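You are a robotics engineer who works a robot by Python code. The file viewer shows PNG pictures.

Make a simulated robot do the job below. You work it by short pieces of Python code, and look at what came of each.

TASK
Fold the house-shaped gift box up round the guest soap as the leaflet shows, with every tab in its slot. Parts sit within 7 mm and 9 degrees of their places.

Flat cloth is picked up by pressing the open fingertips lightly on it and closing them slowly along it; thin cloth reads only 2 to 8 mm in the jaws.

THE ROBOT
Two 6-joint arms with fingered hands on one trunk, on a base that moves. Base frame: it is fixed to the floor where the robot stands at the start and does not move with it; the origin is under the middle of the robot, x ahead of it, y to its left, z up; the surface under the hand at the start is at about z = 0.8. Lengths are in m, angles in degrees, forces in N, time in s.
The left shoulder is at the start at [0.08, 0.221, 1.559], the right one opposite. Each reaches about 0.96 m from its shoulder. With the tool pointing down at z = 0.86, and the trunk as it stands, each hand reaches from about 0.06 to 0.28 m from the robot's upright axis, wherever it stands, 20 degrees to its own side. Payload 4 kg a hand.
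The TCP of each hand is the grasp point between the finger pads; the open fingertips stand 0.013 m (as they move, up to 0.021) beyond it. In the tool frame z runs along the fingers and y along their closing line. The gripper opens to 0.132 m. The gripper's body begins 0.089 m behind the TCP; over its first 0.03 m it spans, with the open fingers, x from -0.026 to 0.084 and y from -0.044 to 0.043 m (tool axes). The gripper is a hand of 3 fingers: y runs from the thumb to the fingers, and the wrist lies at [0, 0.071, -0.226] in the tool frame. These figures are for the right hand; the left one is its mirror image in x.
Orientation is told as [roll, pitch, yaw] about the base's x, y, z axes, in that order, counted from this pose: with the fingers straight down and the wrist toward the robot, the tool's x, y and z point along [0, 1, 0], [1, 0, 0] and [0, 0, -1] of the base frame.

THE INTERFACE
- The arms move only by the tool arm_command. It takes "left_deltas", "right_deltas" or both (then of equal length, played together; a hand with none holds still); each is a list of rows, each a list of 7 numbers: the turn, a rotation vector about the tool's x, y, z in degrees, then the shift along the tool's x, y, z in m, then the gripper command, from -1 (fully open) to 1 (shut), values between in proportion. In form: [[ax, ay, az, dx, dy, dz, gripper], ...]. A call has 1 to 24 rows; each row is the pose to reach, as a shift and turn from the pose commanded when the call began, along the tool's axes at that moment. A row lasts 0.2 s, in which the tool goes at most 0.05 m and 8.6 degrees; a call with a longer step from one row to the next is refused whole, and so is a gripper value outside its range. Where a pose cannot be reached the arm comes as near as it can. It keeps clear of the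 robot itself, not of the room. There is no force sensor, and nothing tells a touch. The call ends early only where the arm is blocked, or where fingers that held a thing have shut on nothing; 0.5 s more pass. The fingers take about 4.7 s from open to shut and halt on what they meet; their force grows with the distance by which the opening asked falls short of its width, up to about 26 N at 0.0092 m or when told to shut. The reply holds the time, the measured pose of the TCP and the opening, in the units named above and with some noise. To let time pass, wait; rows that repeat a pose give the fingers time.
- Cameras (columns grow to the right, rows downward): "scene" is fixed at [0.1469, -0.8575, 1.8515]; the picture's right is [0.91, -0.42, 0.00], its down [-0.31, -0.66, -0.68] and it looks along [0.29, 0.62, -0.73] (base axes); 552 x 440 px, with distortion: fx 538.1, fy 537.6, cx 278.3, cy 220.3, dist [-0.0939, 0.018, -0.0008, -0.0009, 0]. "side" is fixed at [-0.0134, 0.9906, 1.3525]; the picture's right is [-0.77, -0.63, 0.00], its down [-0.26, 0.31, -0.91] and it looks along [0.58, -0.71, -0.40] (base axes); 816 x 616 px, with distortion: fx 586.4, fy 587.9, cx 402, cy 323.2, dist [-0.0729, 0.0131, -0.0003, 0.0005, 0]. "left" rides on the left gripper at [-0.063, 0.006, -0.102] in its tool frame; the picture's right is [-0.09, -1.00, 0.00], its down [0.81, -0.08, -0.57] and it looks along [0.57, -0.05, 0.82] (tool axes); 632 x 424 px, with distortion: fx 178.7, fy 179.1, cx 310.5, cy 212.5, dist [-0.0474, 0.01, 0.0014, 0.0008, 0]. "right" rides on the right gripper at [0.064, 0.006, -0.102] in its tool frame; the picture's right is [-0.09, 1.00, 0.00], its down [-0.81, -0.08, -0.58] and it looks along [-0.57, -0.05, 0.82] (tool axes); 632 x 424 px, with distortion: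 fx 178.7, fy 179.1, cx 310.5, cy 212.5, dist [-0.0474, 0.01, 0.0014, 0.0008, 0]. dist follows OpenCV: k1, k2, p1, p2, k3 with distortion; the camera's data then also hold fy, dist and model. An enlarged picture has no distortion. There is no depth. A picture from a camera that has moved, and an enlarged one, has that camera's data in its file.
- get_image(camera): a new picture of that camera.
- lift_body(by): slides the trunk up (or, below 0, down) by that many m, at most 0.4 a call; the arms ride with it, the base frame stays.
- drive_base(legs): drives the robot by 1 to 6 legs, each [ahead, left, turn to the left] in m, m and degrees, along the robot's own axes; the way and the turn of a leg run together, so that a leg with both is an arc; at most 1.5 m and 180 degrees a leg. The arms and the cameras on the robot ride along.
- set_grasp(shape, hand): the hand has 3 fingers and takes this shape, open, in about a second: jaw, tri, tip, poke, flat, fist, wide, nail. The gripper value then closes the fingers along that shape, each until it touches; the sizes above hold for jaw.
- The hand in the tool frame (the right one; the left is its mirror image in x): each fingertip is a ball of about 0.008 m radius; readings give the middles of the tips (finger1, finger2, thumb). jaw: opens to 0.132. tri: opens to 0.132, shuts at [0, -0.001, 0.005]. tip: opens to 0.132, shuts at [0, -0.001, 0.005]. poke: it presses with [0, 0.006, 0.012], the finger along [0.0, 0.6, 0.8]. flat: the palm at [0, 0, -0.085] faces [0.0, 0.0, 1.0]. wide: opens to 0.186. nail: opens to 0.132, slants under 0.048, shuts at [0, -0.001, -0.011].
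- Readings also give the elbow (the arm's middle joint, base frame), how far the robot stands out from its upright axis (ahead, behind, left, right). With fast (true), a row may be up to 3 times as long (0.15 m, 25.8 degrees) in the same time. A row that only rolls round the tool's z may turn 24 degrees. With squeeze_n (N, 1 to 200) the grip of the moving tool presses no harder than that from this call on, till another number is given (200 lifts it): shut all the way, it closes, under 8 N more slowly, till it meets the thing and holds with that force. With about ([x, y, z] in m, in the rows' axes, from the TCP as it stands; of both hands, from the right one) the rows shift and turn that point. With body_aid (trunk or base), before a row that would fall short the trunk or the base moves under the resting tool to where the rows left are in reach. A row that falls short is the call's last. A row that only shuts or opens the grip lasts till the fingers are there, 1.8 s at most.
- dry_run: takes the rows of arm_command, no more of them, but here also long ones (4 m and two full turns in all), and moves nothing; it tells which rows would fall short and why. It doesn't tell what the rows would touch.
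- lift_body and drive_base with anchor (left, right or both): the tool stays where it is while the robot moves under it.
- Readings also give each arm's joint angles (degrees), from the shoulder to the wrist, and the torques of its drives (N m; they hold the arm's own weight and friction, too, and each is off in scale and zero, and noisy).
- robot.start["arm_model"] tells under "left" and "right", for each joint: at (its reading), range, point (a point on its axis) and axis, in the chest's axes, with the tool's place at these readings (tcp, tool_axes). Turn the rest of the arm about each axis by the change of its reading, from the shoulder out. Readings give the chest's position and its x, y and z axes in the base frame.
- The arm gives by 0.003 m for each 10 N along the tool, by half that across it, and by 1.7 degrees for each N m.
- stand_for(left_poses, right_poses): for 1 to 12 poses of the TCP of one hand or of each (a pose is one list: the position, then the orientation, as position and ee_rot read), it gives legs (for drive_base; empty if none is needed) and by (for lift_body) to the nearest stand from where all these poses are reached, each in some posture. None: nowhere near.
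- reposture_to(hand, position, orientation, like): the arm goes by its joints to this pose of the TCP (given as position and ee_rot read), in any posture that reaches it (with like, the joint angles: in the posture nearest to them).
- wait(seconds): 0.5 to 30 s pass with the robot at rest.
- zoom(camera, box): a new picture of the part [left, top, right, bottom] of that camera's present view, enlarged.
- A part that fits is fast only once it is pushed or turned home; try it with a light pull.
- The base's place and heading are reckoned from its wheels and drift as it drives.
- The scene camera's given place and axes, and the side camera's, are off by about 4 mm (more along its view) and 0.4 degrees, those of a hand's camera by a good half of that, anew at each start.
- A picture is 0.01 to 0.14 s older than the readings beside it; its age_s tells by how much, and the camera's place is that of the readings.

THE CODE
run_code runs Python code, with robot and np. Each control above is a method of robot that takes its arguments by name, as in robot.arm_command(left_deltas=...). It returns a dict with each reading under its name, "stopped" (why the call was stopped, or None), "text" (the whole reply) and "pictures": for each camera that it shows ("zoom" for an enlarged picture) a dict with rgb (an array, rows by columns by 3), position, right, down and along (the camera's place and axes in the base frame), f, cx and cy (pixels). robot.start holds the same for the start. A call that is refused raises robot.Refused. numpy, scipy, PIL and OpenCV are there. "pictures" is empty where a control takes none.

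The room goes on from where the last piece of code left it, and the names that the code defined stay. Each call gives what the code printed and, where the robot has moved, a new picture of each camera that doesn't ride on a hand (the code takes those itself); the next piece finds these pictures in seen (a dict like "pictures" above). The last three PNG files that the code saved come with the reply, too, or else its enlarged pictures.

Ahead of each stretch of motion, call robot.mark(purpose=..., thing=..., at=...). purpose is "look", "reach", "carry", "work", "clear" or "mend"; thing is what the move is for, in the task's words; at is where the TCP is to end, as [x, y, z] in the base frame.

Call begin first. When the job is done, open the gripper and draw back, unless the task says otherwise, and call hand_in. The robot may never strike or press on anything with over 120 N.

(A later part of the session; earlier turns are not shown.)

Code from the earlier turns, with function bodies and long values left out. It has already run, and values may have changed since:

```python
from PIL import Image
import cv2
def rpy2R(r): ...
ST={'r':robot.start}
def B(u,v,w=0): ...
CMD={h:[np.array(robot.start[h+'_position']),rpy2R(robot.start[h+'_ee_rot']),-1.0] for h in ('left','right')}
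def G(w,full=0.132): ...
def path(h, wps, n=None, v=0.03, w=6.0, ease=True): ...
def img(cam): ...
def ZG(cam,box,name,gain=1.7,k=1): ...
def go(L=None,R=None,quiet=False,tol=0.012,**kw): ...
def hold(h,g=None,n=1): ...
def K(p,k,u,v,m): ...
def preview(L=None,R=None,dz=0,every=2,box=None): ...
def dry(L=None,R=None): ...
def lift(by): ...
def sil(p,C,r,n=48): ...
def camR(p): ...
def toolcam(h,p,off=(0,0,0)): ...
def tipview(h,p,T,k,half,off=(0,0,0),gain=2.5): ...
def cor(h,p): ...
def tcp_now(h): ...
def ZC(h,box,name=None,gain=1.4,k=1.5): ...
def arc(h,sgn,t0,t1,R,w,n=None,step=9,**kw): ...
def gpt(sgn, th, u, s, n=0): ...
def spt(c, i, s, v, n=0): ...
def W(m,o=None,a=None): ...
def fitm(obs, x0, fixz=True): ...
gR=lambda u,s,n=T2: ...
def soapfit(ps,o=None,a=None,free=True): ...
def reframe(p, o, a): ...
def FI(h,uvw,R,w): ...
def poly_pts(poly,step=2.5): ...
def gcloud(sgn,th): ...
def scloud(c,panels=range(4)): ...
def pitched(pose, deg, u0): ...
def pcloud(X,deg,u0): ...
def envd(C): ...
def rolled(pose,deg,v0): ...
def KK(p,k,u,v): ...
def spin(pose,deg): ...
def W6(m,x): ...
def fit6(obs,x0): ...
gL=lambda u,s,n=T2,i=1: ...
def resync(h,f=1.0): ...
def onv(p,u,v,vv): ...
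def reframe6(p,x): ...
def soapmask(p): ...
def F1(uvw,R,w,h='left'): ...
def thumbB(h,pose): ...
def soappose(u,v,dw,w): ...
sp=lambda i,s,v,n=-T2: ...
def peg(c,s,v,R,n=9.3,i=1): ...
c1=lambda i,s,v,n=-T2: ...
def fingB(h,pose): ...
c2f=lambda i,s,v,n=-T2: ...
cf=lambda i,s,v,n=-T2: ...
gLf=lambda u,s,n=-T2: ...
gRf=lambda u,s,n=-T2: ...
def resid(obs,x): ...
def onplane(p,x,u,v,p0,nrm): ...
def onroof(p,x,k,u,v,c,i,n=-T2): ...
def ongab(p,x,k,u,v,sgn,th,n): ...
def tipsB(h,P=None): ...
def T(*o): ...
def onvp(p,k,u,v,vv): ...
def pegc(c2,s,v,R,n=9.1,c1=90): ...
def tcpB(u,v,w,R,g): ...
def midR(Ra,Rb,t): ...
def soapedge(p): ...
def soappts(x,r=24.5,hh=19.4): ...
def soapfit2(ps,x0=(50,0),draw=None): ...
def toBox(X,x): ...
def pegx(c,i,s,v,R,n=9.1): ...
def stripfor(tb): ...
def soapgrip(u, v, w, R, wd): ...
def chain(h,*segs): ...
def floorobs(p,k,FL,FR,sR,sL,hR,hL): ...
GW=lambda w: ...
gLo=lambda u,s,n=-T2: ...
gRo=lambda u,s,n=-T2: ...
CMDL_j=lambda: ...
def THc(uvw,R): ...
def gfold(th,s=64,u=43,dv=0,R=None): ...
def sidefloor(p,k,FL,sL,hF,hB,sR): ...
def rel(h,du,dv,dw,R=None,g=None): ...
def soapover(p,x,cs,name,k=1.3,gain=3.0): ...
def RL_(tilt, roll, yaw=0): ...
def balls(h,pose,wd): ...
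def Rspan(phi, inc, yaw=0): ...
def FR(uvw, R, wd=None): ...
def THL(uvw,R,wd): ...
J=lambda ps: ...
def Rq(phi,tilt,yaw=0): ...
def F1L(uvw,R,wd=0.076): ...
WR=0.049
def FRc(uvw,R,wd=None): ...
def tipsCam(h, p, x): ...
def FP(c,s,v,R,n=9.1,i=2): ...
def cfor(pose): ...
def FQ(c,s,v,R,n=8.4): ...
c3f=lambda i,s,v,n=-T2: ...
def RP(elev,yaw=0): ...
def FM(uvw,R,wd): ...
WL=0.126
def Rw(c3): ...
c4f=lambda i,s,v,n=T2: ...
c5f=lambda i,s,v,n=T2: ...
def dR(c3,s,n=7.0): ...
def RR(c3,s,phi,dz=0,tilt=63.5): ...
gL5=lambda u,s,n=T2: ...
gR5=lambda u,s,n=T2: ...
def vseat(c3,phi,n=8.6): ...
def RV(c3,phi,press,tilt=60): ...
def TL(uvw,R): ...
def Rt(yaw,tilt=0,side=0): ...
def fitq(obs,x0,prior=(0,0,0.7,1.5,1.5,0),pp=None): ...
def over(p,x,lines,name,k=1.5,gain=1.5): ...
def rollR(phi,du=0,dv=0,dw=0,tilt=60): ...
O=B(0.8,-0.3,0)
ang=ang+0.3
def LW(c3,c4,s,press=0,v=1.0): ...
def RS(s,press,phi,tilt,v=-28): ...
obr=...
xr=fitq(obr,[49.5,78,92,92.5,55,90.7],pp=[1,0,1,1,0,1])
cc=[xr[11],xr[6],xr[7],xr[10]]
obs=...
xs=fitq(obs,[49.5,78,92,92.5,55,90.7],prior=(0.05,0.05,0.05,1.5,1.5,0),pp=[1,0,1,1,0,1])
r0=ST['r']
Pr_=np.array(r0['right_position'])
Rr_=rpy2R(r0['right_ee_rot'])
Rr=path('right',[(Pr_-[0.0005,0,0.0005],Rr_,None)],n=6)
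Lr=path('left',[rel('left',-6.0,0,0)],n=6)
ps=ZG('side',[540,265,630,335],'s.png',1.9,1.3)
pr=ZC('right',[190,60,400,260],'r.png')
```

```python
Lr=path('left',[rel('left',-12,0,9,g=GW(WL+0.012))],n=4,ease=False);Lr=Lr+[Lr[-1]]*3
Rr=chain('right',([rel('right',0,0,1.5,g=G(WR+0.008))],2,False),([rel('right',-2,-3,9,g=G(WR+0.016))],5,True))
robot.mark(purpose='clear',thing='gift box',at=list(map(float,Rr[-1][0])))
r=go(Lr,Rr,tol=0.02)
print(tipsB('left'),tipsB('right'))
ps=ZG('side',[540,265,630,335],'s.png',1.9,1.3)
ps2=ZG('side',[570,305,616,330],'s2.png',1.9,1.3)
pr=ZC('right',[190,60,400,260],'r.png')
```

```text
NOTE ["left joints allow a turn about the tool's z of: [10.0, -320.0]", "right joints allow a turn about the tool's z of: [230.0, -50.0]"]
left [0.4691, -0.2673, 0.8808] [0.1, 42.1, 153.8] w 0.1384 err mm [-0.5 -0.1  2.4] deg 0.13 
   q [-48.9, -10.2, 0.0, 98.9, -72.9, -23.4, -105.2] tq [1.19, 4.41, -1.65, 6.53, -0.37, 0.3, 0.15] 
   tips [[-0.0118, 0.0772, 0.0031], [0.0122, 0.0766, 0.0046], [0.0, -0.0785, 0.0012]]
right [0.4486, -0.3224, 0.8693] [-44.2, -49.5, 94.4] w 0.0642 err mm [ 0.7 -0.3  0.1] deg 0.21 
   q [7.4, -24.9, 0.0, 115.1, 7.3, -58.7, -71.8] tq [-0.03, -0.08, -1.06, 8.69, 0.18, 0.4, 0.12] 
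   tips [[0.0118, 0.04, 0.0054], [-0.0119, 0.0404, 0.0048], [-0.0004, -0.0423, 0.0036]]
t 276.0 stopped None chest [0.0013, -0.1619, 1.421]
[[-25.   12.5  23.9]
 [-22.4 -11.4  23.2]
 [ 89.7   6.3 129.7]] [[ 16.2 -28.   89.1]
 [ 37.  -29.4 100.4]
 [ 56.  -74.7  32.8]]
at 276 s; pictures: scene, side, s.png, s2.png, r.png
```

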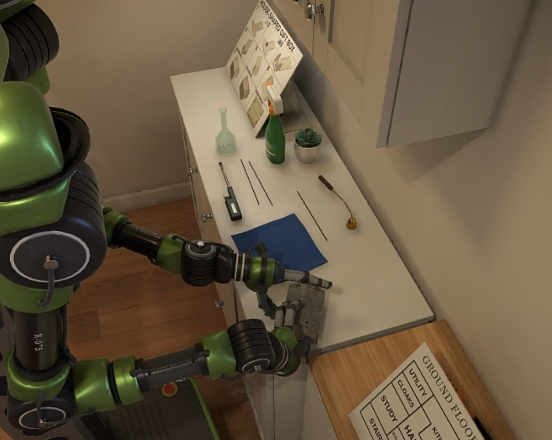

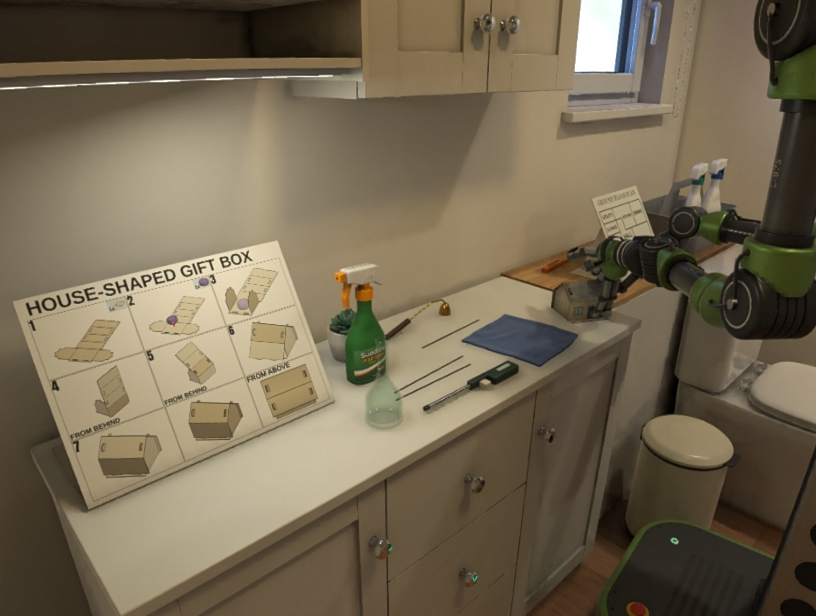

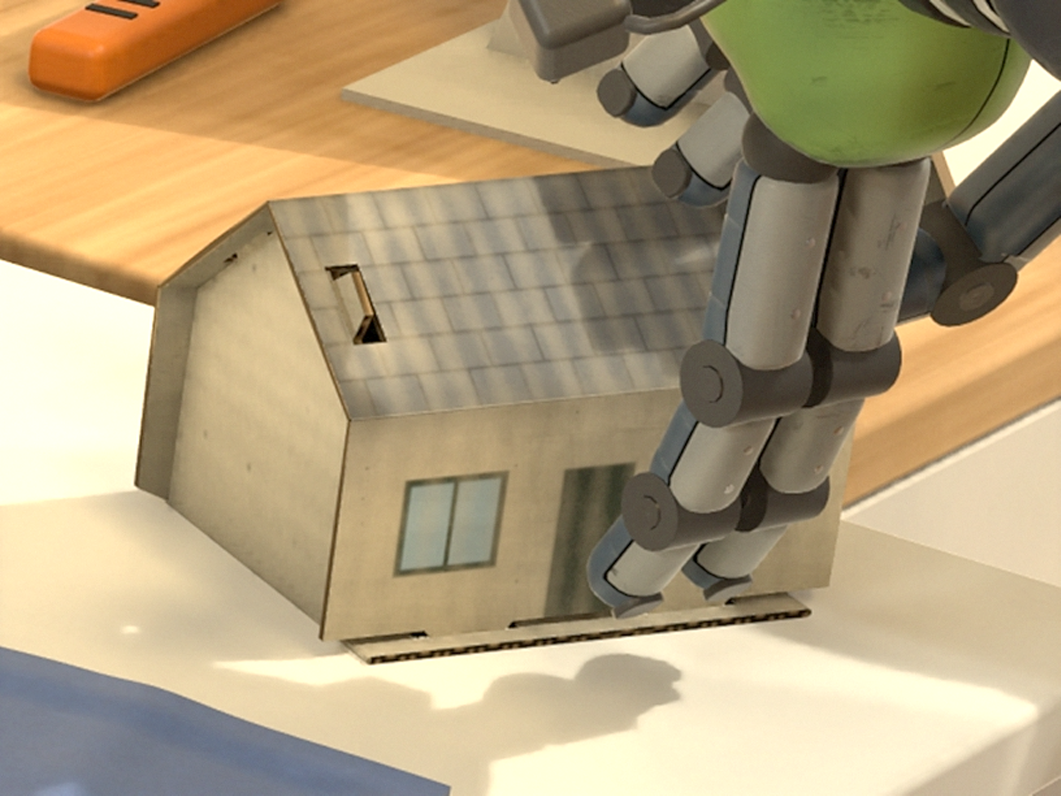

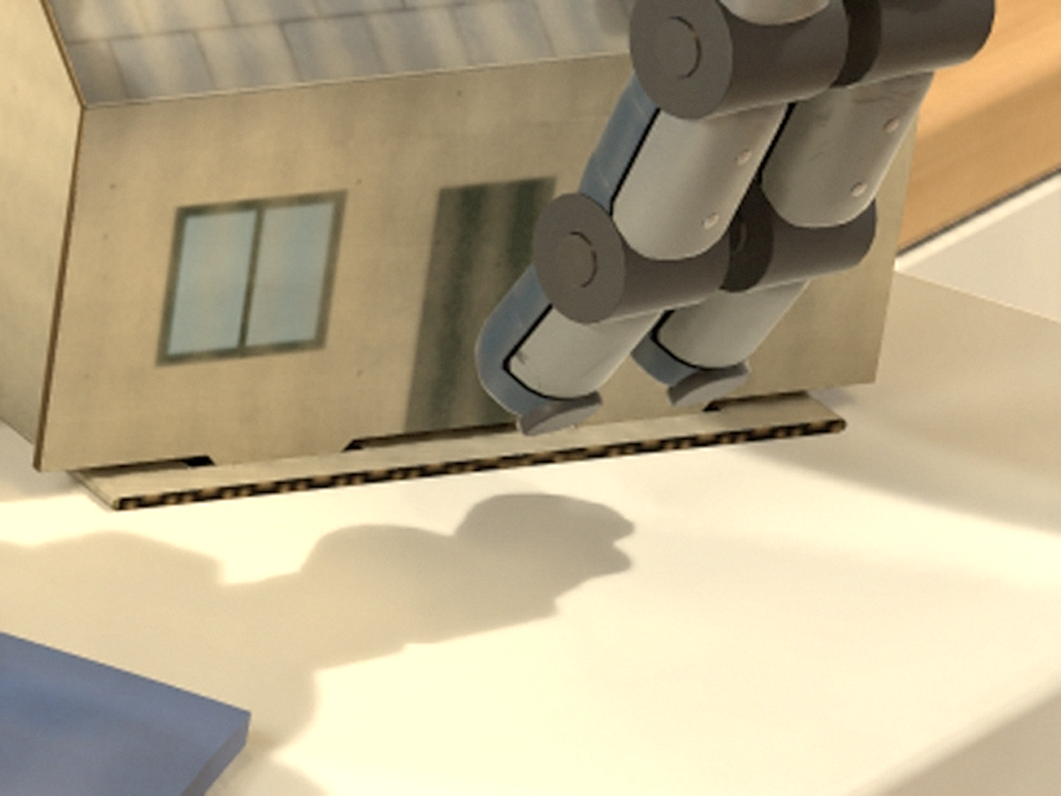

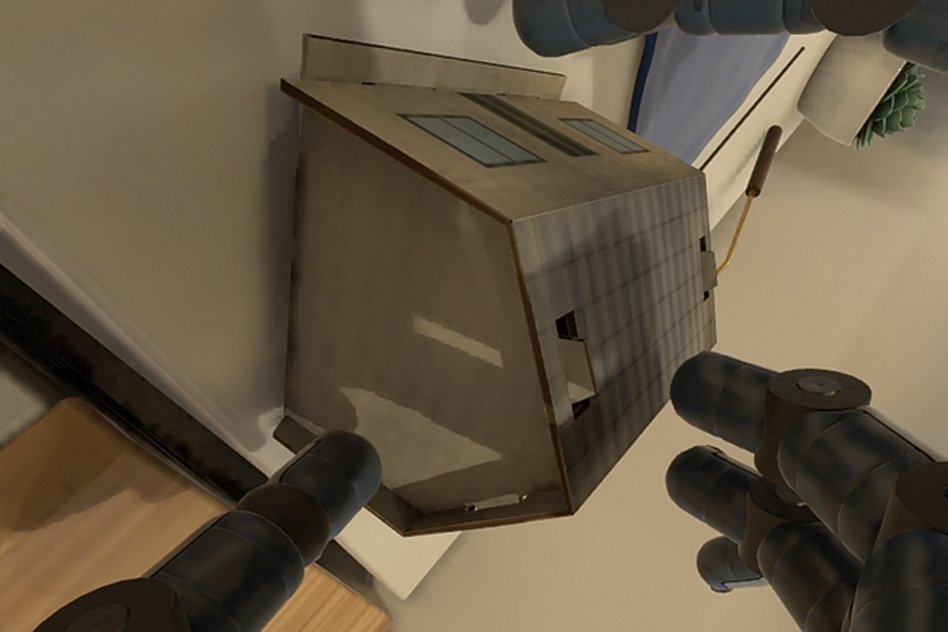

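```python
obr=[K(pr,1.5,281,78,c5f(3,48.7,-57.6,0.75)),K(pr,1.5,511,220,c5f(2,51.7,-57.6,0.75)),K(pr,1.5,573,514,c5f(1,51.7,-57.6,0.75)),K(pr,1.5,405,536,c5f(0,49.8,-57.6,0.75)),K(pr,1.5,305,34,[0,-50,0]),K(pr,1.5,566,75,[0,50,0]),K(pr,1.5,704,171,c5f(2,51.7,57.6,0.75)),K(pr,1.5,717,343,c5f(1,51.7,57.6,0.75))]
xr=fitq(obr,[49.5,78,92,92.5,55,90.7],pp=[1,0,1,1,0,1]);resid(obr,xr)
cc=[xr[11],xr[6],xr[7],xr[10]];print(spt(cc,3,50.9,0),tipsCam('right',pr,xr))
pr2=ZC('right',[232,60,332,110],'r2.png',2.2,1.8)
pl=ZC('left',[170,40,440,260],'l.png')
ps2=ZG('side',[570,315,590,327],None)
im=(255*np.clip(ps2['rgb']/255*1.8,0,1)**0.8).astype(np.uint8)[250:370,210:530]
Image.fromarray(cv2.resize(im,None,fx=4,fy=4,interpolation=cv2.INTER_CUBIC)).save('s2.png')
```

```text
dO [-5.6  0.3  0. ] rpy [ 0.1 -0.8 -7.2] par [49.9 77.6 92.  92.5 52.8 90. ] res 1.7
[-1.7 -0. ] [0.6 0.3] [ 0.4 -0.4] [-0.7 -0.8] [0.9 0.4] [-0.7 -0.4] [1.2 1.3] [-0.1 -0.5] 
[6.6945 0.     0.0501] [[ 26.  -24.7  89.7]
 [ 47.  -23.5 100.7]
 [ 70.5 -66.2  32.9]]
at 276 s; pictures: r2.png, l.png, s2.png
```

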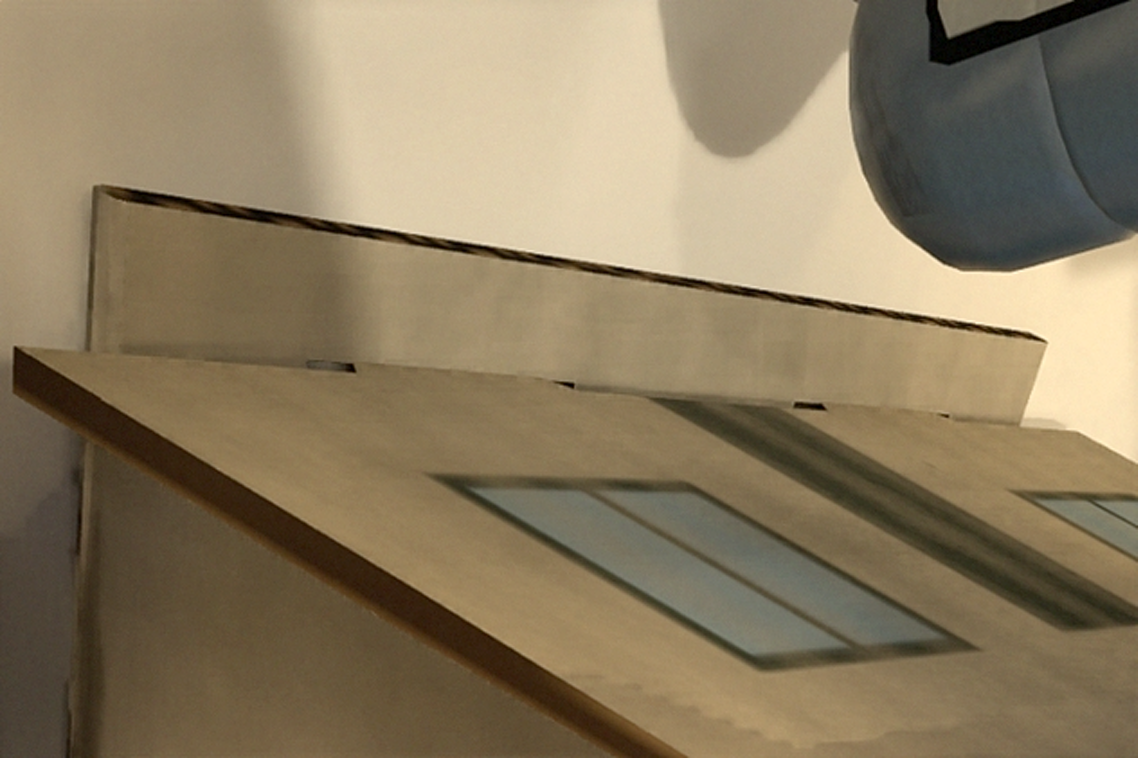

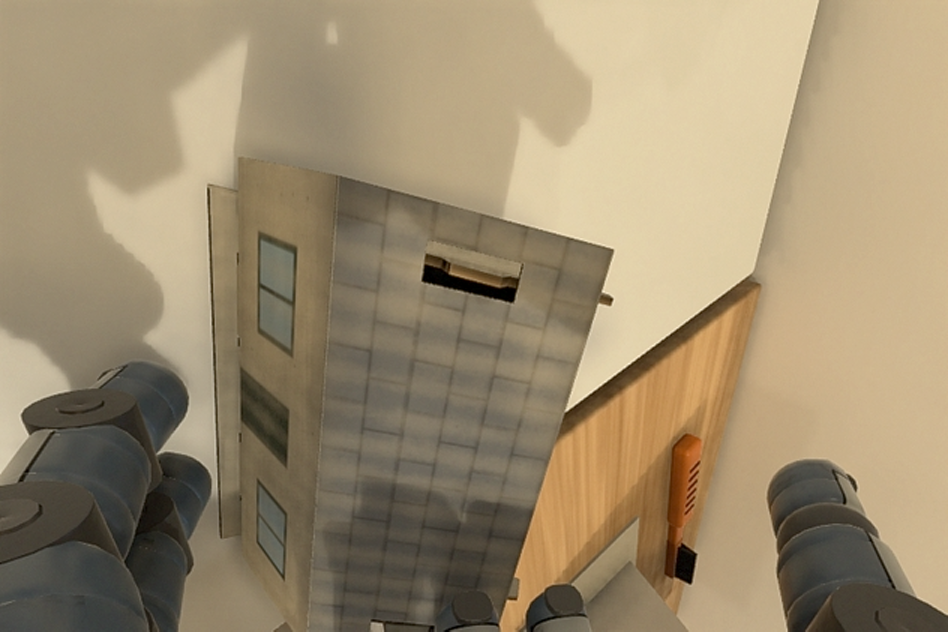

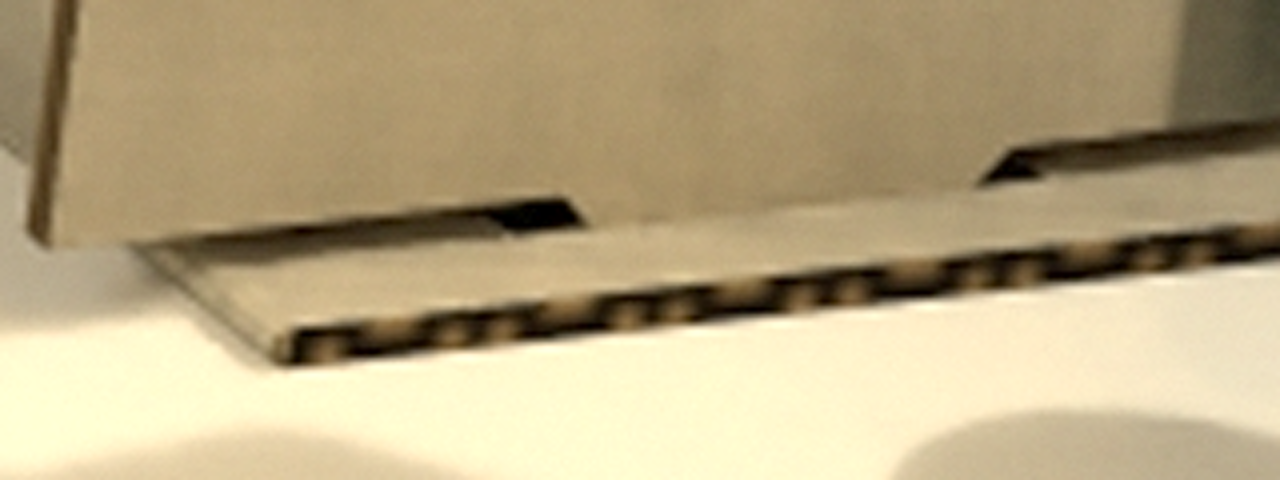

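```python
obs=[K(pl,1.5,238,157,c5f(3,48.7,57.6,0.75)),K(pl,1.5,339,176,c5f(2,51.7,57.6,0.75)),K(pl,1.5,614,250,c5f(1,51.7,57.6,0.75)),K(pl,1.5,210,184,[0,50,0]),K(pl,1.5,221,539,[0,-50,0])]
xl=fitq(obs,[49.9,77.6,92,92.5,52.8,90.2],pp=[2,1,1,1,1,2]);resid(obs,xl)
O_old,ang_old=O.copy(),ang
O=B(xr[0],xr[1],0);ang=ang+xr[5]
print(O,ang,tipsB('right'),tipsB('left'))
WR=0.065
print(balls('right',CMD['right'],WR))
def RS2(s,press,du=0,phi=120,tilt=40,yaw=5,v=-24): return FR(spt(cc,2,s,v,8.0)+[du-0.5,0,-press],Rq(phi,tilt,yaw),WR)
w1,w2,w3=RS2(43,-5),RS2(43,0),RS2(43,11,1.5)
Rr=chain('right',([RS2(34,-11,phi=119,tilt=45),w1],6,True),([w2,w3],7,True))
preview(J(hold('left',n=len(Rr))),Rr,box=W(np.r_[scloud(cc),gcloud(1,92),gcloud(-1,92.5)]),every=1)
for p in Rr: print(balls('right',p,WR).tolist())
dry(None,Rr)
```

```text
dO [-4.7  2.8 -0.2] rpy [-0.1 -0.  -7.8] par [50.1 77.6 92.  92.5 52.7 90.5] res 1.3
[ 0.2 -0.7] [ 0.1 -0.3] [0.1 0.1] [-0.5  1.3] [-0.1 -0.4] 
[ 0.4358 -0.2524  0.8028] -36.206540426161624 [[ 25.2 -25.3  89.1]
 [ 46.1 -24.1 100.4]
 [ 70.6 -66.6  32.8]] [[-20.7   9.7  23.9]
 [-15.1 -13.7  23.2]
 [ 93.9  17.9 129.7]]
[[ 45.3 -23.9 100.2]
 [ 23.9 -25.6  89.4]
 [ 69.  -65.8  33.4]]
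0 L[  99.  -72.  -23. -106.] e0 R[116.   5. -60. -69.] e0 LR(37, thumbp, fing) L((15.4), fing, counter) R((26.4), thumb, counter) sign134 boxL((10.9), fing) boxR((8.9), fing)
1 L[  99.  -72.  -23. -106.] e0 R[117.  -2. -62. -64.] e0 LR(34, fingp, fingm) L((15.4), fing, counter) R((27.2), thumb, counter) sign137 boxL((10.9), fing) boxR((7.2), fing)
2 L[  99.  -72.  -23. -106.] e0 R[119.  -8. -64. -58.] e0 LR(30, fingp, fingm) L((15.4), fing, counter) R((27.6), thumb, counter) sign141 boxL((10.9), fing) boxR((5.8), fing)
3 L[  99.  -72.  -23. -106.] e0 R[119. -14. -67. -52.] e0 LR(26, fingp, fingm) L((15.4), fing, counter) R((27.6), thumb, counter) sign146 boxL((10.9), fing) boxR((5.1), fing)
4 L[  99.  -72.  -23. -106.] e0 R[119. -19. -70. -46.] e0 LR(19, fingp, fingm) L((15.4), fing, counter) R((24.0), thumb, counter) sign152 boxL((10.9), fing) boxR((2.4), fing)
5 L[  99.  -72.  -23. -106.] e0 R[119. -21. -72. -44.] e0 LR(16, fingp, fingm) L((15.4), fing, counter) R((21.4), thumb, counter) sign154 boxL((10.9), fing) boxR((0.7), fing)
6 L[  99.  -72.  -23. -106.] e0 R[119. -21. -71. -44.] e0 LR(16, fingp, fingm) L((15.4), fing, counter) R((20.4), thumb, counter) sign154 boxL((10.9), fing) boxR((-0.0), fing)
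7 L[  99.  -72.  -23. -106.] e0 R[118. -21. -71. -43.] e0 LR(15, fingp, fingm) L((15.4), fing, counter) R((17.6), thumb, counter) sign153 boxL((10.9), fing) boxR((-2.2), fing)
8 L[  99.  -72.  -23. -106.] e0 R[118. -21. -71. -43.] e0 LR(15, fingp, fingm) L((15.4), fing, counter) R((14.8), thumb, counter) sign152 boxL((10.9), fing) boxR((-4.5), fing)
9 L[  99.  -72.  -23. -106.] e0 R[117. -21. -70. -43.] e0 LR(15, fingp, fingm) L((15.4), fing, counter) R((11.9), thumb, counter) sign151 boxL((10.9), fing) boxR((-6.2), fing)
10 L[  99.  -72.  -23. -106.] e0 R[117. -21. -70. -43.] e0 LR(15, fingp, fingm) L((15.4), fing, counter) R((9.1), thumb, counter) sign150 boxL((10.9), fing) boxR((-7.4), fing)
11 L[  99.  -72.  -23. -106.] e0 R[116. -21. -69. -43.] e0 LR(15, fingp, fingm) L((15.4), fing, counter) R((6.4), thumb, counter) sign149 boxL((10.9), fing) boxR((-6.9), fing)
12 L[  99.  -72.  -23. -106.] e0 R[116. -21. -69. -43.] e0 LR(15, fingp, fingm) L((15.4), fing, counter) R((5.4), thumb, counter) sign149 boxL((10.9), fing) boxR((-7.4), fing)
[[44.8, -23.4, 99.5], [23.5, -25.1, 88.6], [68.4, -67.2, 33.9]]
[[42.8, -22.6, 97.4], [21.6, -24.3, 86.2], [66.1, -70.8, 34.7]]
[[39.8, -22.3, 94.5], [18.8, -24.0, 83.1], [62.7, -74.6, 35.1]]
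[[36.3, -22.2, 91.0], [15.4, -24.0, 79.3], [58.5, -78.5, 35.1]]
[[31.3, -22.2, 83.8], [10.6, -24.0, 71.9], [52.6, -82.2, 31.5]]
[[28.7, -22.2, 79.6], [8.0, -24.0, 67.6], [49.6, -83.7, 28.9]]
[[28.7, -22.2, 78.6], [8.0, -24.0, 66.6], [49.6, -83.7, 27.9]]
[[28.7, -22.2, 75.8], [8.0, -24.0, 63.8], [49.6, -83.7, 25.1]]
[[28.8, -22.2, 73.0], [8.1, -24.0, 61.0], [49.6, -83.7, 22.3]]
[[29.0, -22.2, 70.1], [8.3, -24.0, 58.1], [49.9, -83.7, 19.4]]
[[29.5, -22.2, 67.3], [8.7, -24.0, 55.3], [50.3, -83.7, 16.6]]
[[30.0, -22.2, 64.6], [9.3, -24.0, 52.6], [50.9, -83.7, 13.9]]
[[30.2, -22.2, 63.6], [9.5, -24.0, 51.6], [51.1, -83.7, 12.9]]
at 276 s; pictures: scene, side
```

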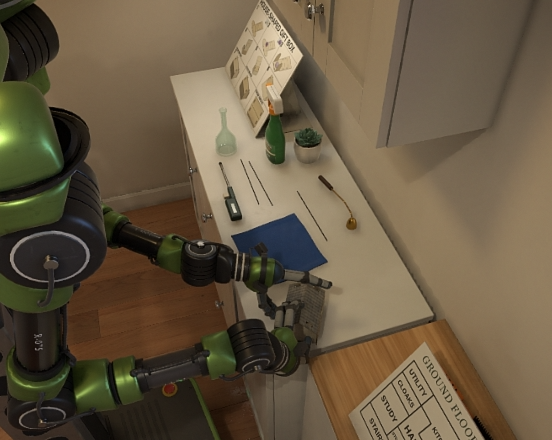

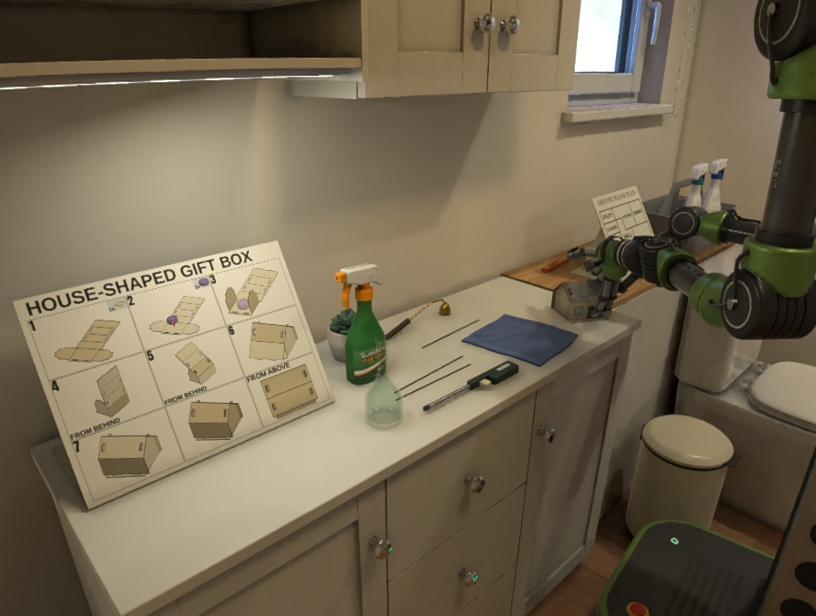

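```python
robot.mark(purpose='work',thing='front wall tabs pressed home in the floor slots',at=list(map(float,Rr[-1][0])))
ps2a=ps2
r=go(None,Rr,tol=0.02)
print(tipsB('left'),tipsB('right'))
ps=ZG('side',[540,265,630,335],'s.png',1.9,1.3)
pr=ZC('right',[190,60,400,260],'r.png')
def tabpic(name):
    p=ZG('side',[570,315,590,327],None)
    im=(255*np.clip(p['rgb']/255*1.8,0,1)**0.8).astype(np.uint8)[250:370,210:530]
    Image.fromarray(cv2.resize(im,None,fx=4,fy=4,interpolation=cv2.INTER_CUBIC)).save(name);return p
ps2=tabpic('s2.png')
```

```text
NOTE ["right joints allow a turn about the tool's z of: [160.0, -80.0]"]
right [0.4293, -0.3172, 0.8466] [-37.7, -34.7, 82.2] w 0.0678 err mm [-0.6  0.6  5.4] deg 1.08 
   q [-11.5, -26.3, 0.0, 116.9, -20.7, -68.2, -43.3] tq [0.56, -1.98, -1.49, 3.48, -0.74, -0.88, -0.12] 
   tips [[0.0127, 0.0422, 0.0048], [-0.0126, 0.0452, 0.0046], [-0.0004, -0.0423, 0.0036]]
t 279.3 stopped None chest [-0.0002, -0.1636, 1.4211]
[[-21.    9.7  23.5]
 [-15.4 -13.7  22.8]
 [ 93.6  18.  129.3]] [[  7.2 -23.2  58.3]
 [ 27.7 -19.4  72.9]
 [ 51.1 -84.2  17.6]]
at 279 s; pictures: scene, side, s.png, r.png, s2.png
```

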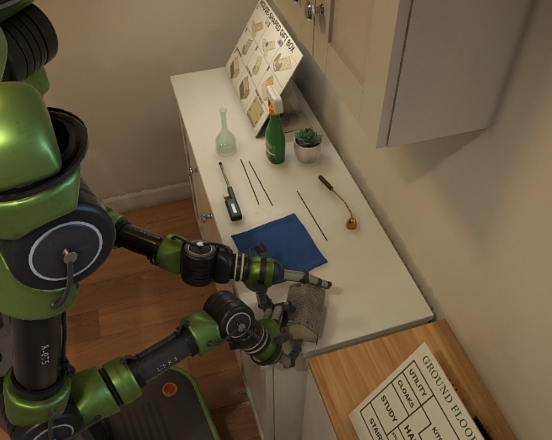

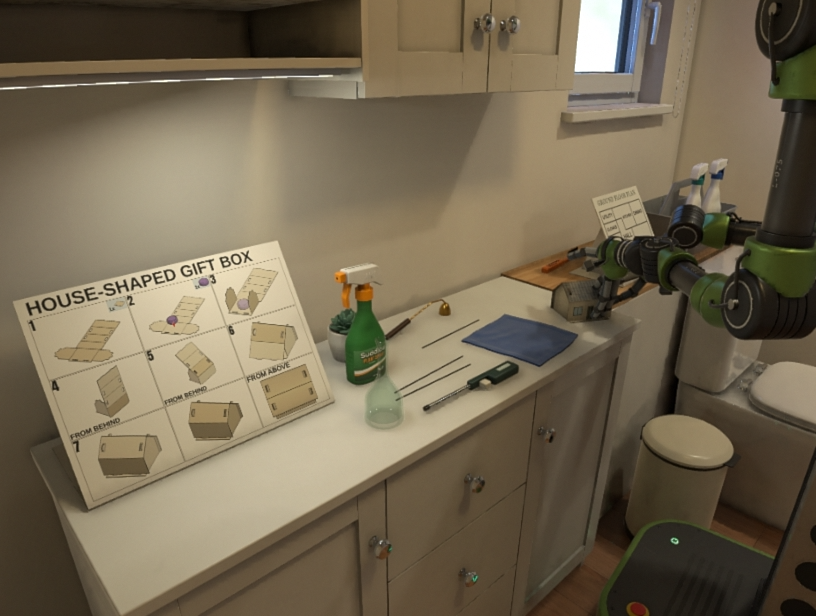

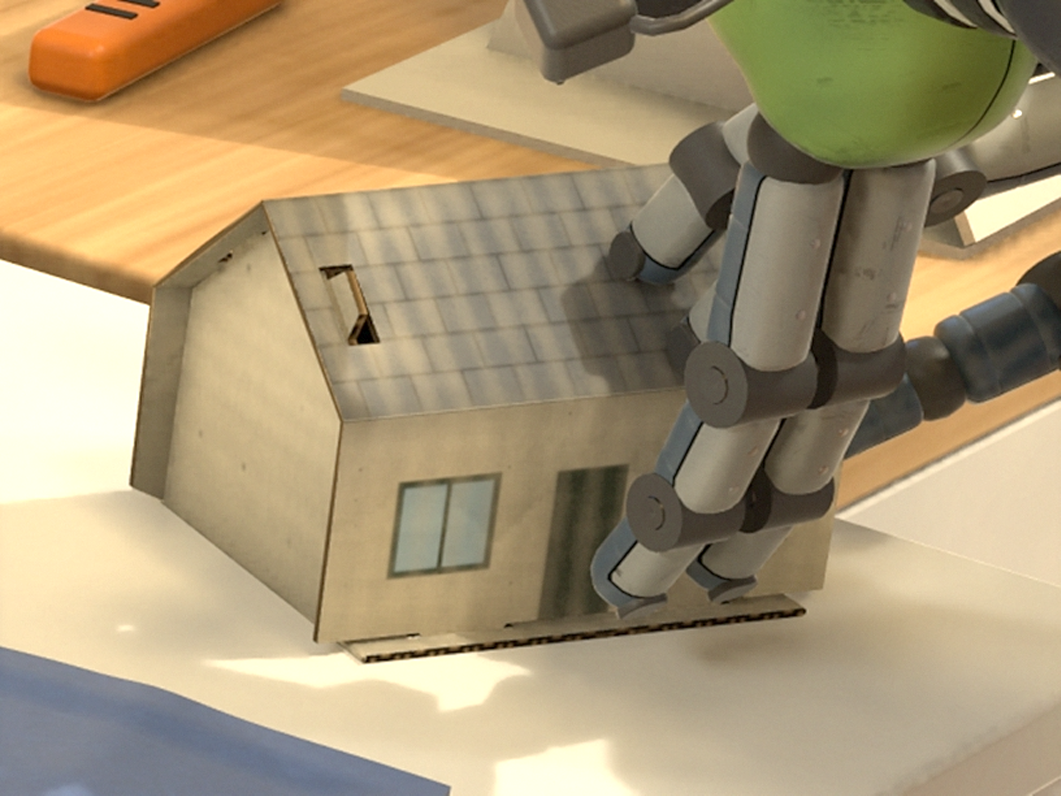

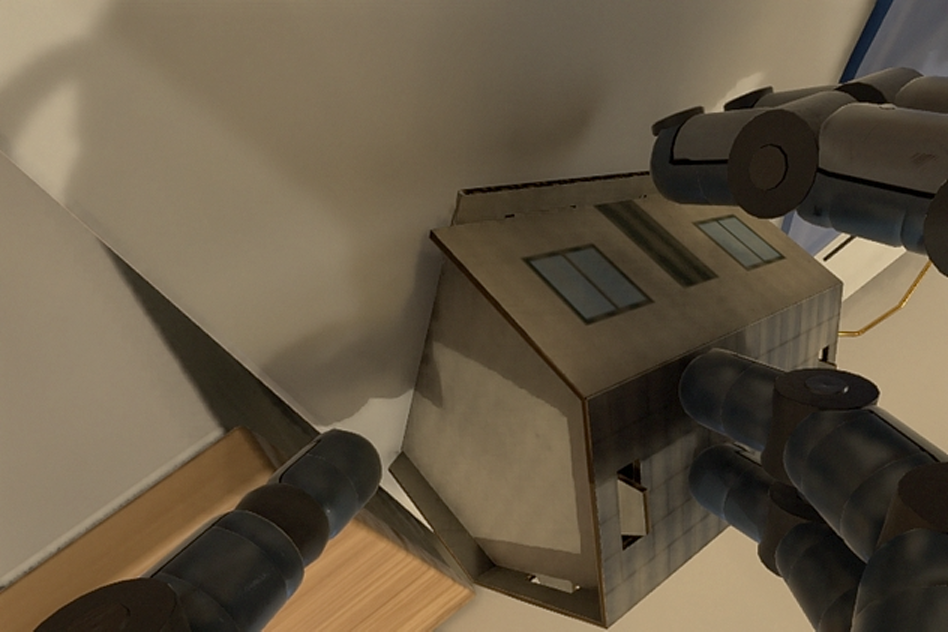

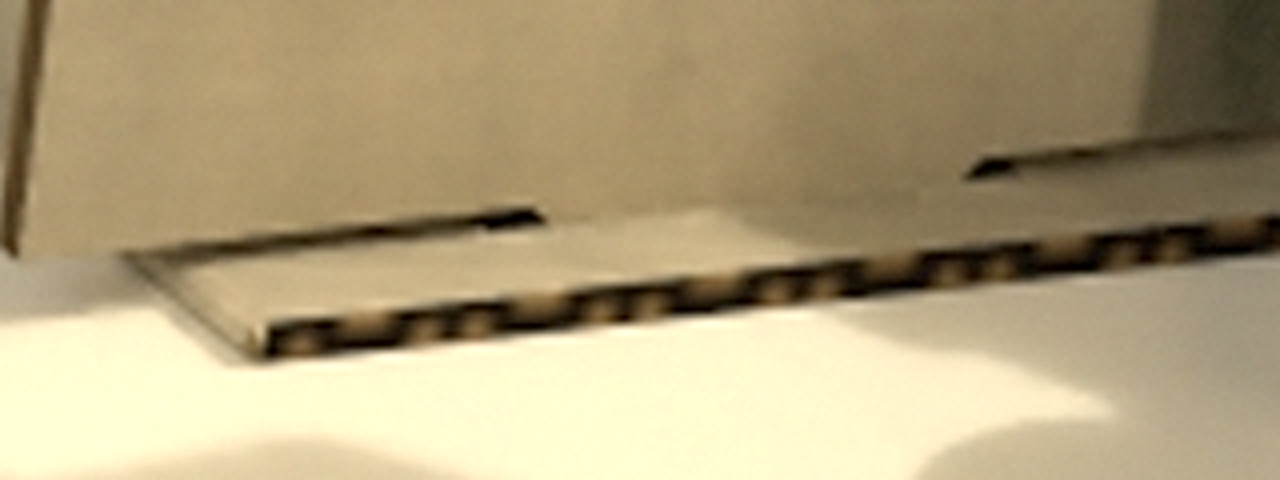

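```python
Rr=chain('right',([rel('right',-1.5,0,7,g=G(0.071)),rel('right',-4,0,16,g=G(0.078))],3,False),([rel('right',-25,-14,60,g=G(0.10)),rel('right',-65,-55,115,g=-1.0)],11,True))
Lr=path('left',[rel('left',-12,12,40,g=GW(0.150)),rel('left',-85,45,115,g=-1.0)],n=len(Rr))
preview(J(Lr),Rr,box=W(np.r_[scloud(cc),gcloud(1,92),gcloud(-1,92.5)]),every=1)
dry(Lr,Rr)
print(Lr[-1][0],Rr[-1][0])
```

```text
0 L[  99.  -71.  -23. -107.] e0 R[117. -22. -70. -43.] e0 LR(14, fingp, fingm) L((18.2), fing, counter) R((9.3), thumb, counter) sign150 boxL((11.5), fing) boxR((-6.2), fing)
1 L[ 101.  -68.  -23. -111.] e0 R[118. -22. -71. -43.] e0 LR(15, fingm, fingm) L((26.5), fing, counter) R((13.5), thumb, counter) sign152 boxL((13.3), fing) boxR((-0.2), fing)
2 L[ 104.  -62.  -24. -116.] e0 R[119. -22. -72. -43.] e0 LR(17, fingm, fingm) L((39.8), fing, counter) R((18.1), thumb, counter) sign155 boxL((16.9), fing) boxR((6.7), fing)
3 L[ 107.  -58.  -24. -122.] e0 R[120. -22. -72. -43.] e0 LR(17, fing, fing) L((53.1), fing, counter) R((20.7), thumb, counter) sign157 boxL((23.0), fing) boxR((10.2), fing)
4 L[ 110.  -53.  -24. -126.] e0 R[121. -22. -74. -43.] e0 LR(20, fing, fing) L((64.5), fing, counter) R((28.4), thumb, counter) sign162 boxL((32.6), fing) boxR((20.7), fing)
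5 L[ 113.  -50.  -25. -130.] e0 R[124. -22. -75. -43.] e0 LR(25, fing, fing) L((75.5), fing, counter) R((39.5), thumb, counter) sign168 boxL((43.9), fing) boxR((35.9), fing)
6 L[ 115.  -46.  -26. -134.] e0 R[127. -22. -77. -43.] e0 LR(30, fing, fing) L((86.0), fing, counter) R((50.3), thumb, counter) sign171 boxL((56.1), fing) boxR((41.1), thumb)
7 L[ 118.  -43.  -26. -137.] e0 R[130. -22. -78. -43.] e0 LR(36, fingm, fing) L((96.0), fing, counter) R((60.7), thumb, counter) sign174 boxL((68.7), fing) boxR((46.4), thumb)
8 L[ 120.  -41.  -27. -140.] e0 R[132. -22. -80. -43.] e0 LR(42, fingm, fing) L((105.2), fing, counter) R((71.0), thumb, counter) sign178 boxL((81.5), fing) boxR((55.1), thumb)
9 L[ 123.  -38.  -27. -142.] e0 R[135. -22. -81. -43.] e0 LR(50, fingm, fing) L((113.6), fing, counter) R((81.2), thumb, counter) sign182 boxL((94.2), fing) boxR((66.5), thumb)
10 L[ 125.  -36.  -28. -144.] e0 R[137. -22. -82. -43.] e0 LR(59, fingm, fing) L((120.9), fing, counter) R((91.5), thumb, counter) sign188 boxL((106.9), fing) boxR((79.7), thumb)
11 L[ 127.  -35.  -28. -146.] e0 R[140. -22. -82. -43.] e0 LR(68, fingm, fing) L((126.6), fing, counter) R((101.6), thumb, counter) sign194 boxL((118.0), fing) boxR((94.2), thumb)
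12 L[ 128.  -34.  -28. -147.] e0 R[142. -22. -83. -42.] e0 LR(75, fingm, fing) L((129.5), fing, counter) R((108.5), thumb, counter) sign199 boxL((124.7), fing) boxR((104.7), thumb)
13 L[ 129.  -34.  -28. -147.] e0 R[142. -22. -83. -42.] e0 LR(77, fingm, fing) L((130.4), fing, counter) R((110.8), thumb, counter) sign201 boxL((126.9), fing) boxR((108.3), thumb)
[ 0.4276 -0.1807  0.9934] [ 0.345  -0.3238  0.9562]
at 279 s; pictures: scene, side
```

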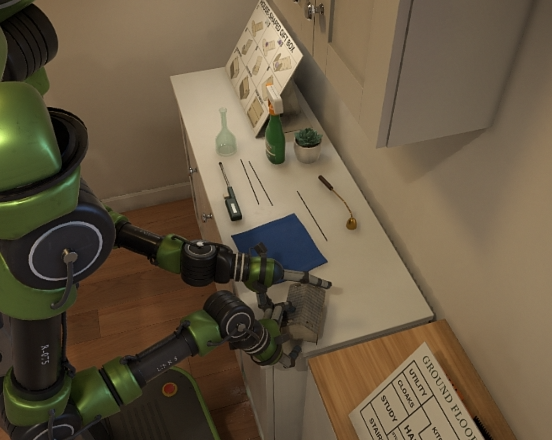

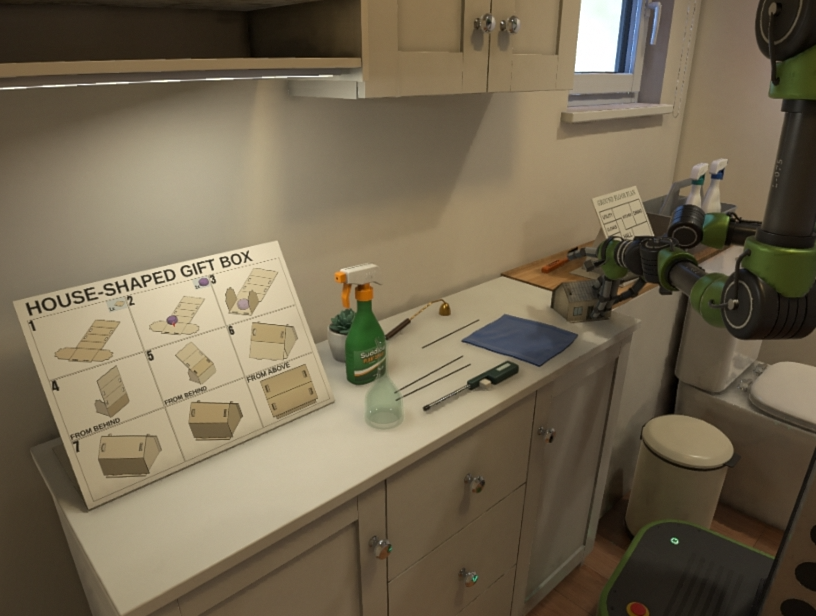

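```python
Rr=chain('right',([rel('right',-1.5,0,7,g=G(0.071)),rel('right',-4,0,16,g=G(0.078))],3,False),([rel('right',-18,-14,60,g=G(0.10)),rel('right',-35,-45,125,g=-1.0)],11,True))
Lr=path('left',[rel('left',-12,22,38,g=GW(0.150)),rel('left',-75,70,115,g=-1.0)],n=len(Rr))
preview(J(Lr),Rr,box=W(np.r_[scloud(cc),gcloud(1,92),gcloud(-1,92.5)]),every=3)
dry(Lr,Rr)
robot.mark(purpose='clear',thing='gift box',at=list(map(float,Rr[-1][0])))
r=go(Lr,Rr,tol=0.02)
ps=ZG('side',[540,265,630,335],'s.png',1.9,1.3)
ps2=tabpic('s2.png')
pc=ZG('scene',[265,272,350,350],'c.png',1.9,1.3)
```

```text
0 L[  99.  -71.  -23. -107.] e0 R[117. -22. -70. -43.] e0 LR(15, fingp, fingm) L((18.0), fing, counter) R((9.3), thumb, counter) sign150 boxL((11.5), fing) boxR((-6.2), fing)
3 L[ 107.  -56.  -22. -123.] e0 R[120. -22. -72. -43.] e0 LR(24, fing, fing) L((51.1), fing, counter) R((20.5), thumb, counter) sign157 boxL((22.6), fing) boxR((9.9), fing)
6 L[ 115.  -41.  -23. -139.] e0 R[127. -21. -77. -44.] e0 LR(46, fing, fing) L((83.8), fing, counter) R((50.4), thumb, counter) sign166 boxL((53.9), fing) boxR((42.5), thumb)
9 L[ 122.  -29.  -24. -152.] e0 R[134. -21. -81. -47.] e0 LR(72, fingm, fing) L((111.9), fing, counter) R((85.7), thumb, counter) sign171 boxL((89.4), fing) boxR((62.2), thumb)
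12 L[ 127.  -21.  -25. -159.] e0 R[141. -20. -85. -50.] e0 LR(98, fingp, fing) L((129.3), fing, counter) R((119.2), thumb, counter) sign178 boxL((117.4), fing) boxR((92.3), thumb)
13 L[ 128.  -21.  -25. -160.] e0 R[142. -20. -85. -50.] e0 LR(100, fingp, fing) L((130.4), fing, counter) R((122.1), thumb, counter) sign179 boxL((119.4), fing) boxR((95.2), thumb)
NOTE ["left joints allow a turn about the tool's z of: [0.0, -130.0]", "right joints allow a turn about the tool's z of: [80.0, -80.0]"]
left [0.4501, -0.1667, 0.994] [0.1, 42.1, 153.8] w 0.1847 err mm [-0.4 -0.3  0.6] deg 0.13 
   q [-36.1, -22.7, 0.0, 127.9, -23.2, -25.1, -157.4] tq [0.83, 0.96, -0.79, 6.98, -0.24, 0.83, 0.16] 
   tips [[-0.0121, 0.0996, -0.0105], [0.0122, 0.1023, -0.0119], [-0.0003, -0.1039, -0.015]]
right [0.3746, -0.3339, 0.9672] [-37.1, -34.0, 81.6] w 0.132 err mm [-0.5 -0.5  1. ] deg 0.19 
   q [-10.3, -34.7, 0.0, 141.8, -19.4, -84.1, -50.4] tq [0.34, -3.01, -1.03, 8.97, -0.31, 0.35, 0.09] 
   tips [[0.012, 0.0746, 0.0053], [-0.0112, 0.0741, 0.0043], [0.0006, -0.0748, 0.0038]]
t 282.6 stopped None chest [0.0012, -0.1635, 1.4214]
at 283 s; pictures: scene, side, s.png, s2.png, c.png
```

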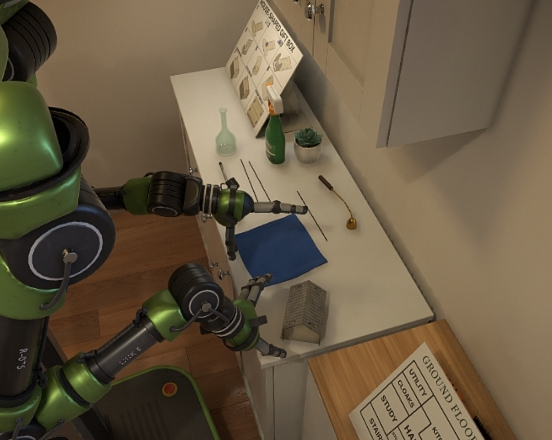

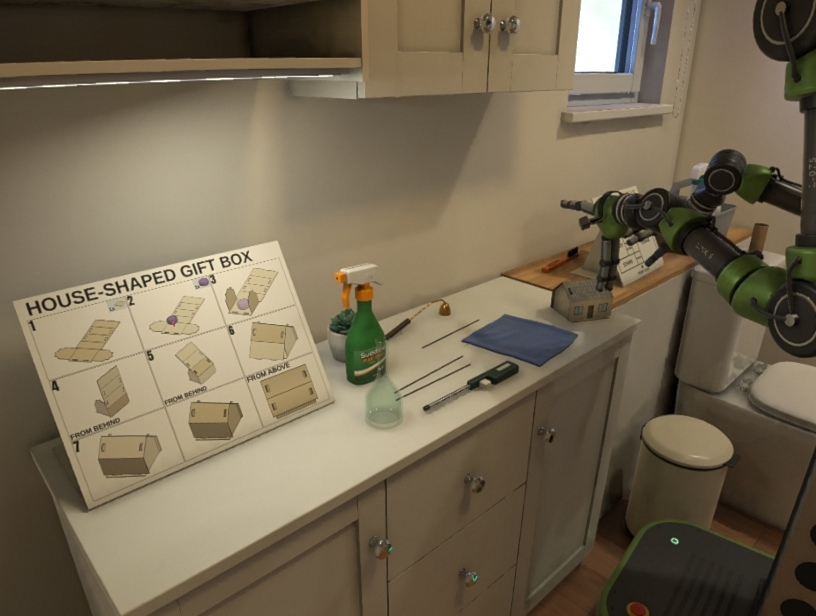

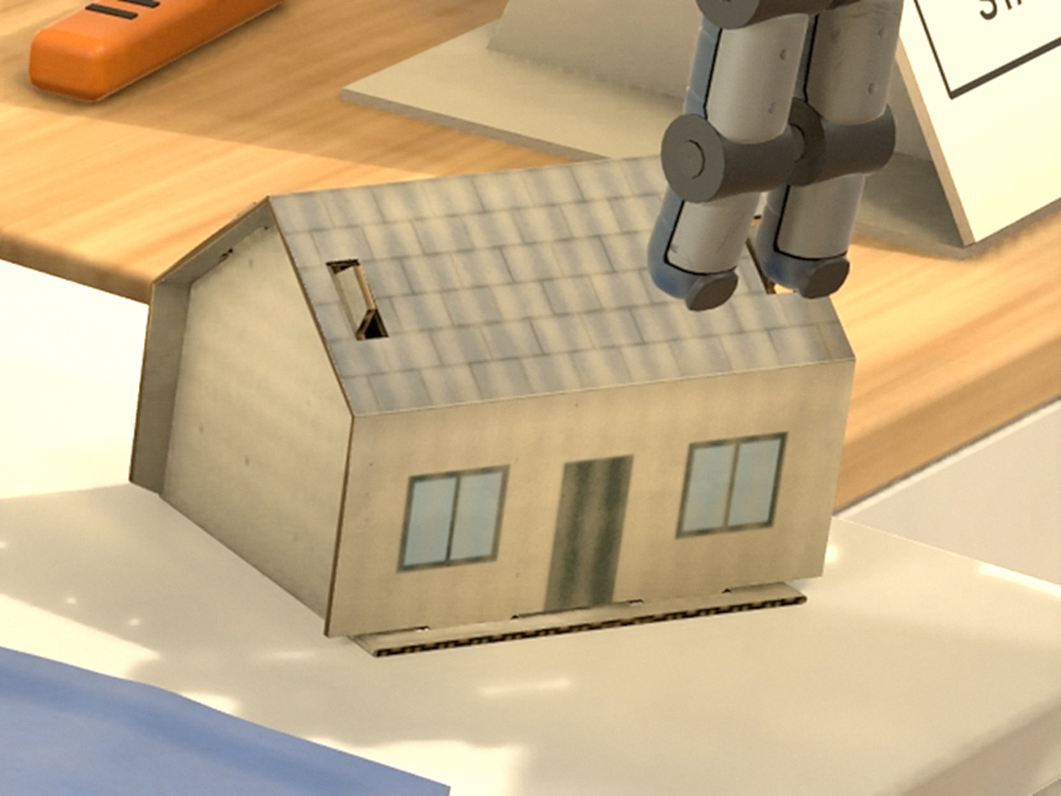

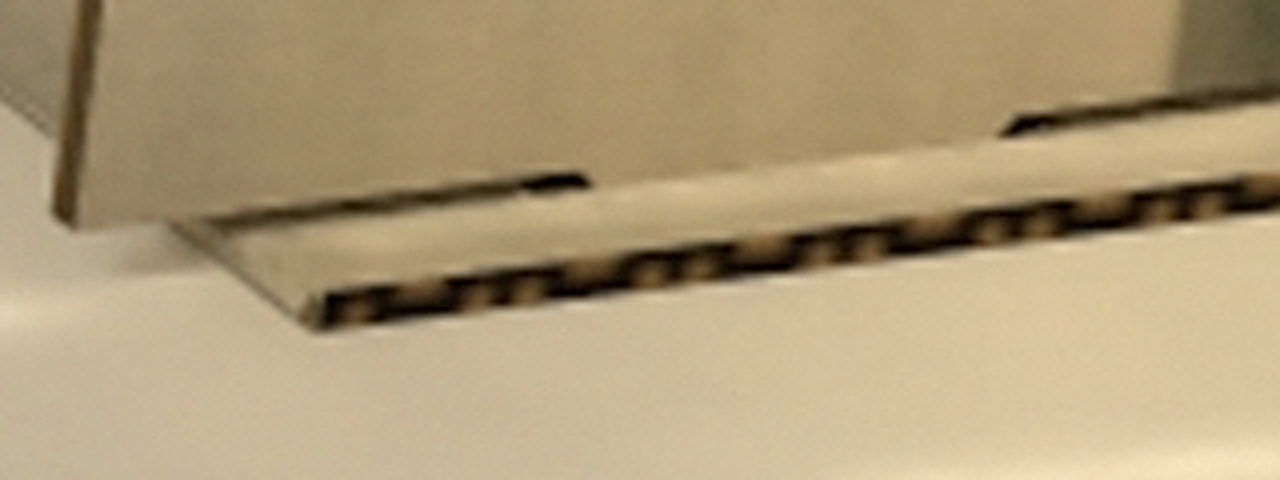

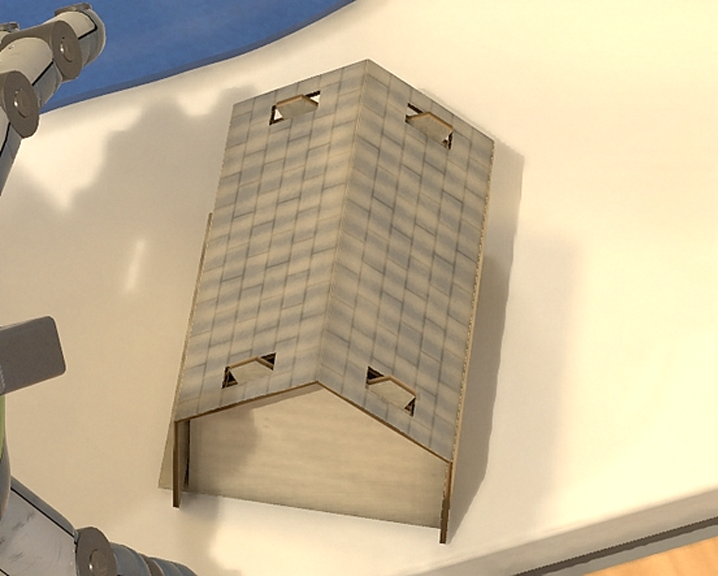

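```python
r=robot.wait(seconds=4)
psb=ZG('side',[540,265,630,335],'s.png',1.9,1.3)
d=cv2.GaussianBlur(np.abs(psb['rgb'].astype(float)-ps['rgb']).mean(2),(0,0),1.5)
print('diff on box',d[250:510,100:660].max())
obs=[K(psb,1.3,329,636,c5f(3,48.7,57.6,0.75)),K(psb,1.3,355,416,c5f(2,51.7,57.6,0.75)),K(psb,1.3,270,196,c5f(1,51.7,57.6,0.75)),K(psb,1.3,152,281,c5f(0,49.8,57.6,0.75)),K(psb,1.3,130,481,c5f(0,0,57.6,0.75)),K(psb,1.3,375,650,[0,50,0]),K(psb,1.3,806,597,[0,-50,0]),K(psb,1.3,823,575,c5f(3,48.7,-57.6,0.75)),K(psb,1.3,856,358,c5f(2,51.7,-57.6,0.75))]
xs=fitq(obs,[50,78,92,92.5,52,90.2],prior=(0.05,0.05,0.05,1.5,1.5,0),pp=[1,0,1,1,0,1])
s0=robot.start['pictures']
a=np.hstack([s0['scene']['rgb'],img('scene')['rgb']]);Image.fromarray(cv2.resize(a,None,fx=1.4,fy=1.4)).save('cmp1.png')
b=np.hstack([s0['side']['rgb'],img('side')['rgb']]);Image.fromarray(b).save('cmp2.png')
```

```text
diff on box 2.611525346934974
dO [ 2.8 -1.2  5.7] rpy [-0.5 -1.6  1. ] par [50.3 77.6 92.  92.5 51.4 90.2] res 6.1
at 287 s; pictures: scene, side, s.png, cmp1.png, cmp2.png
```

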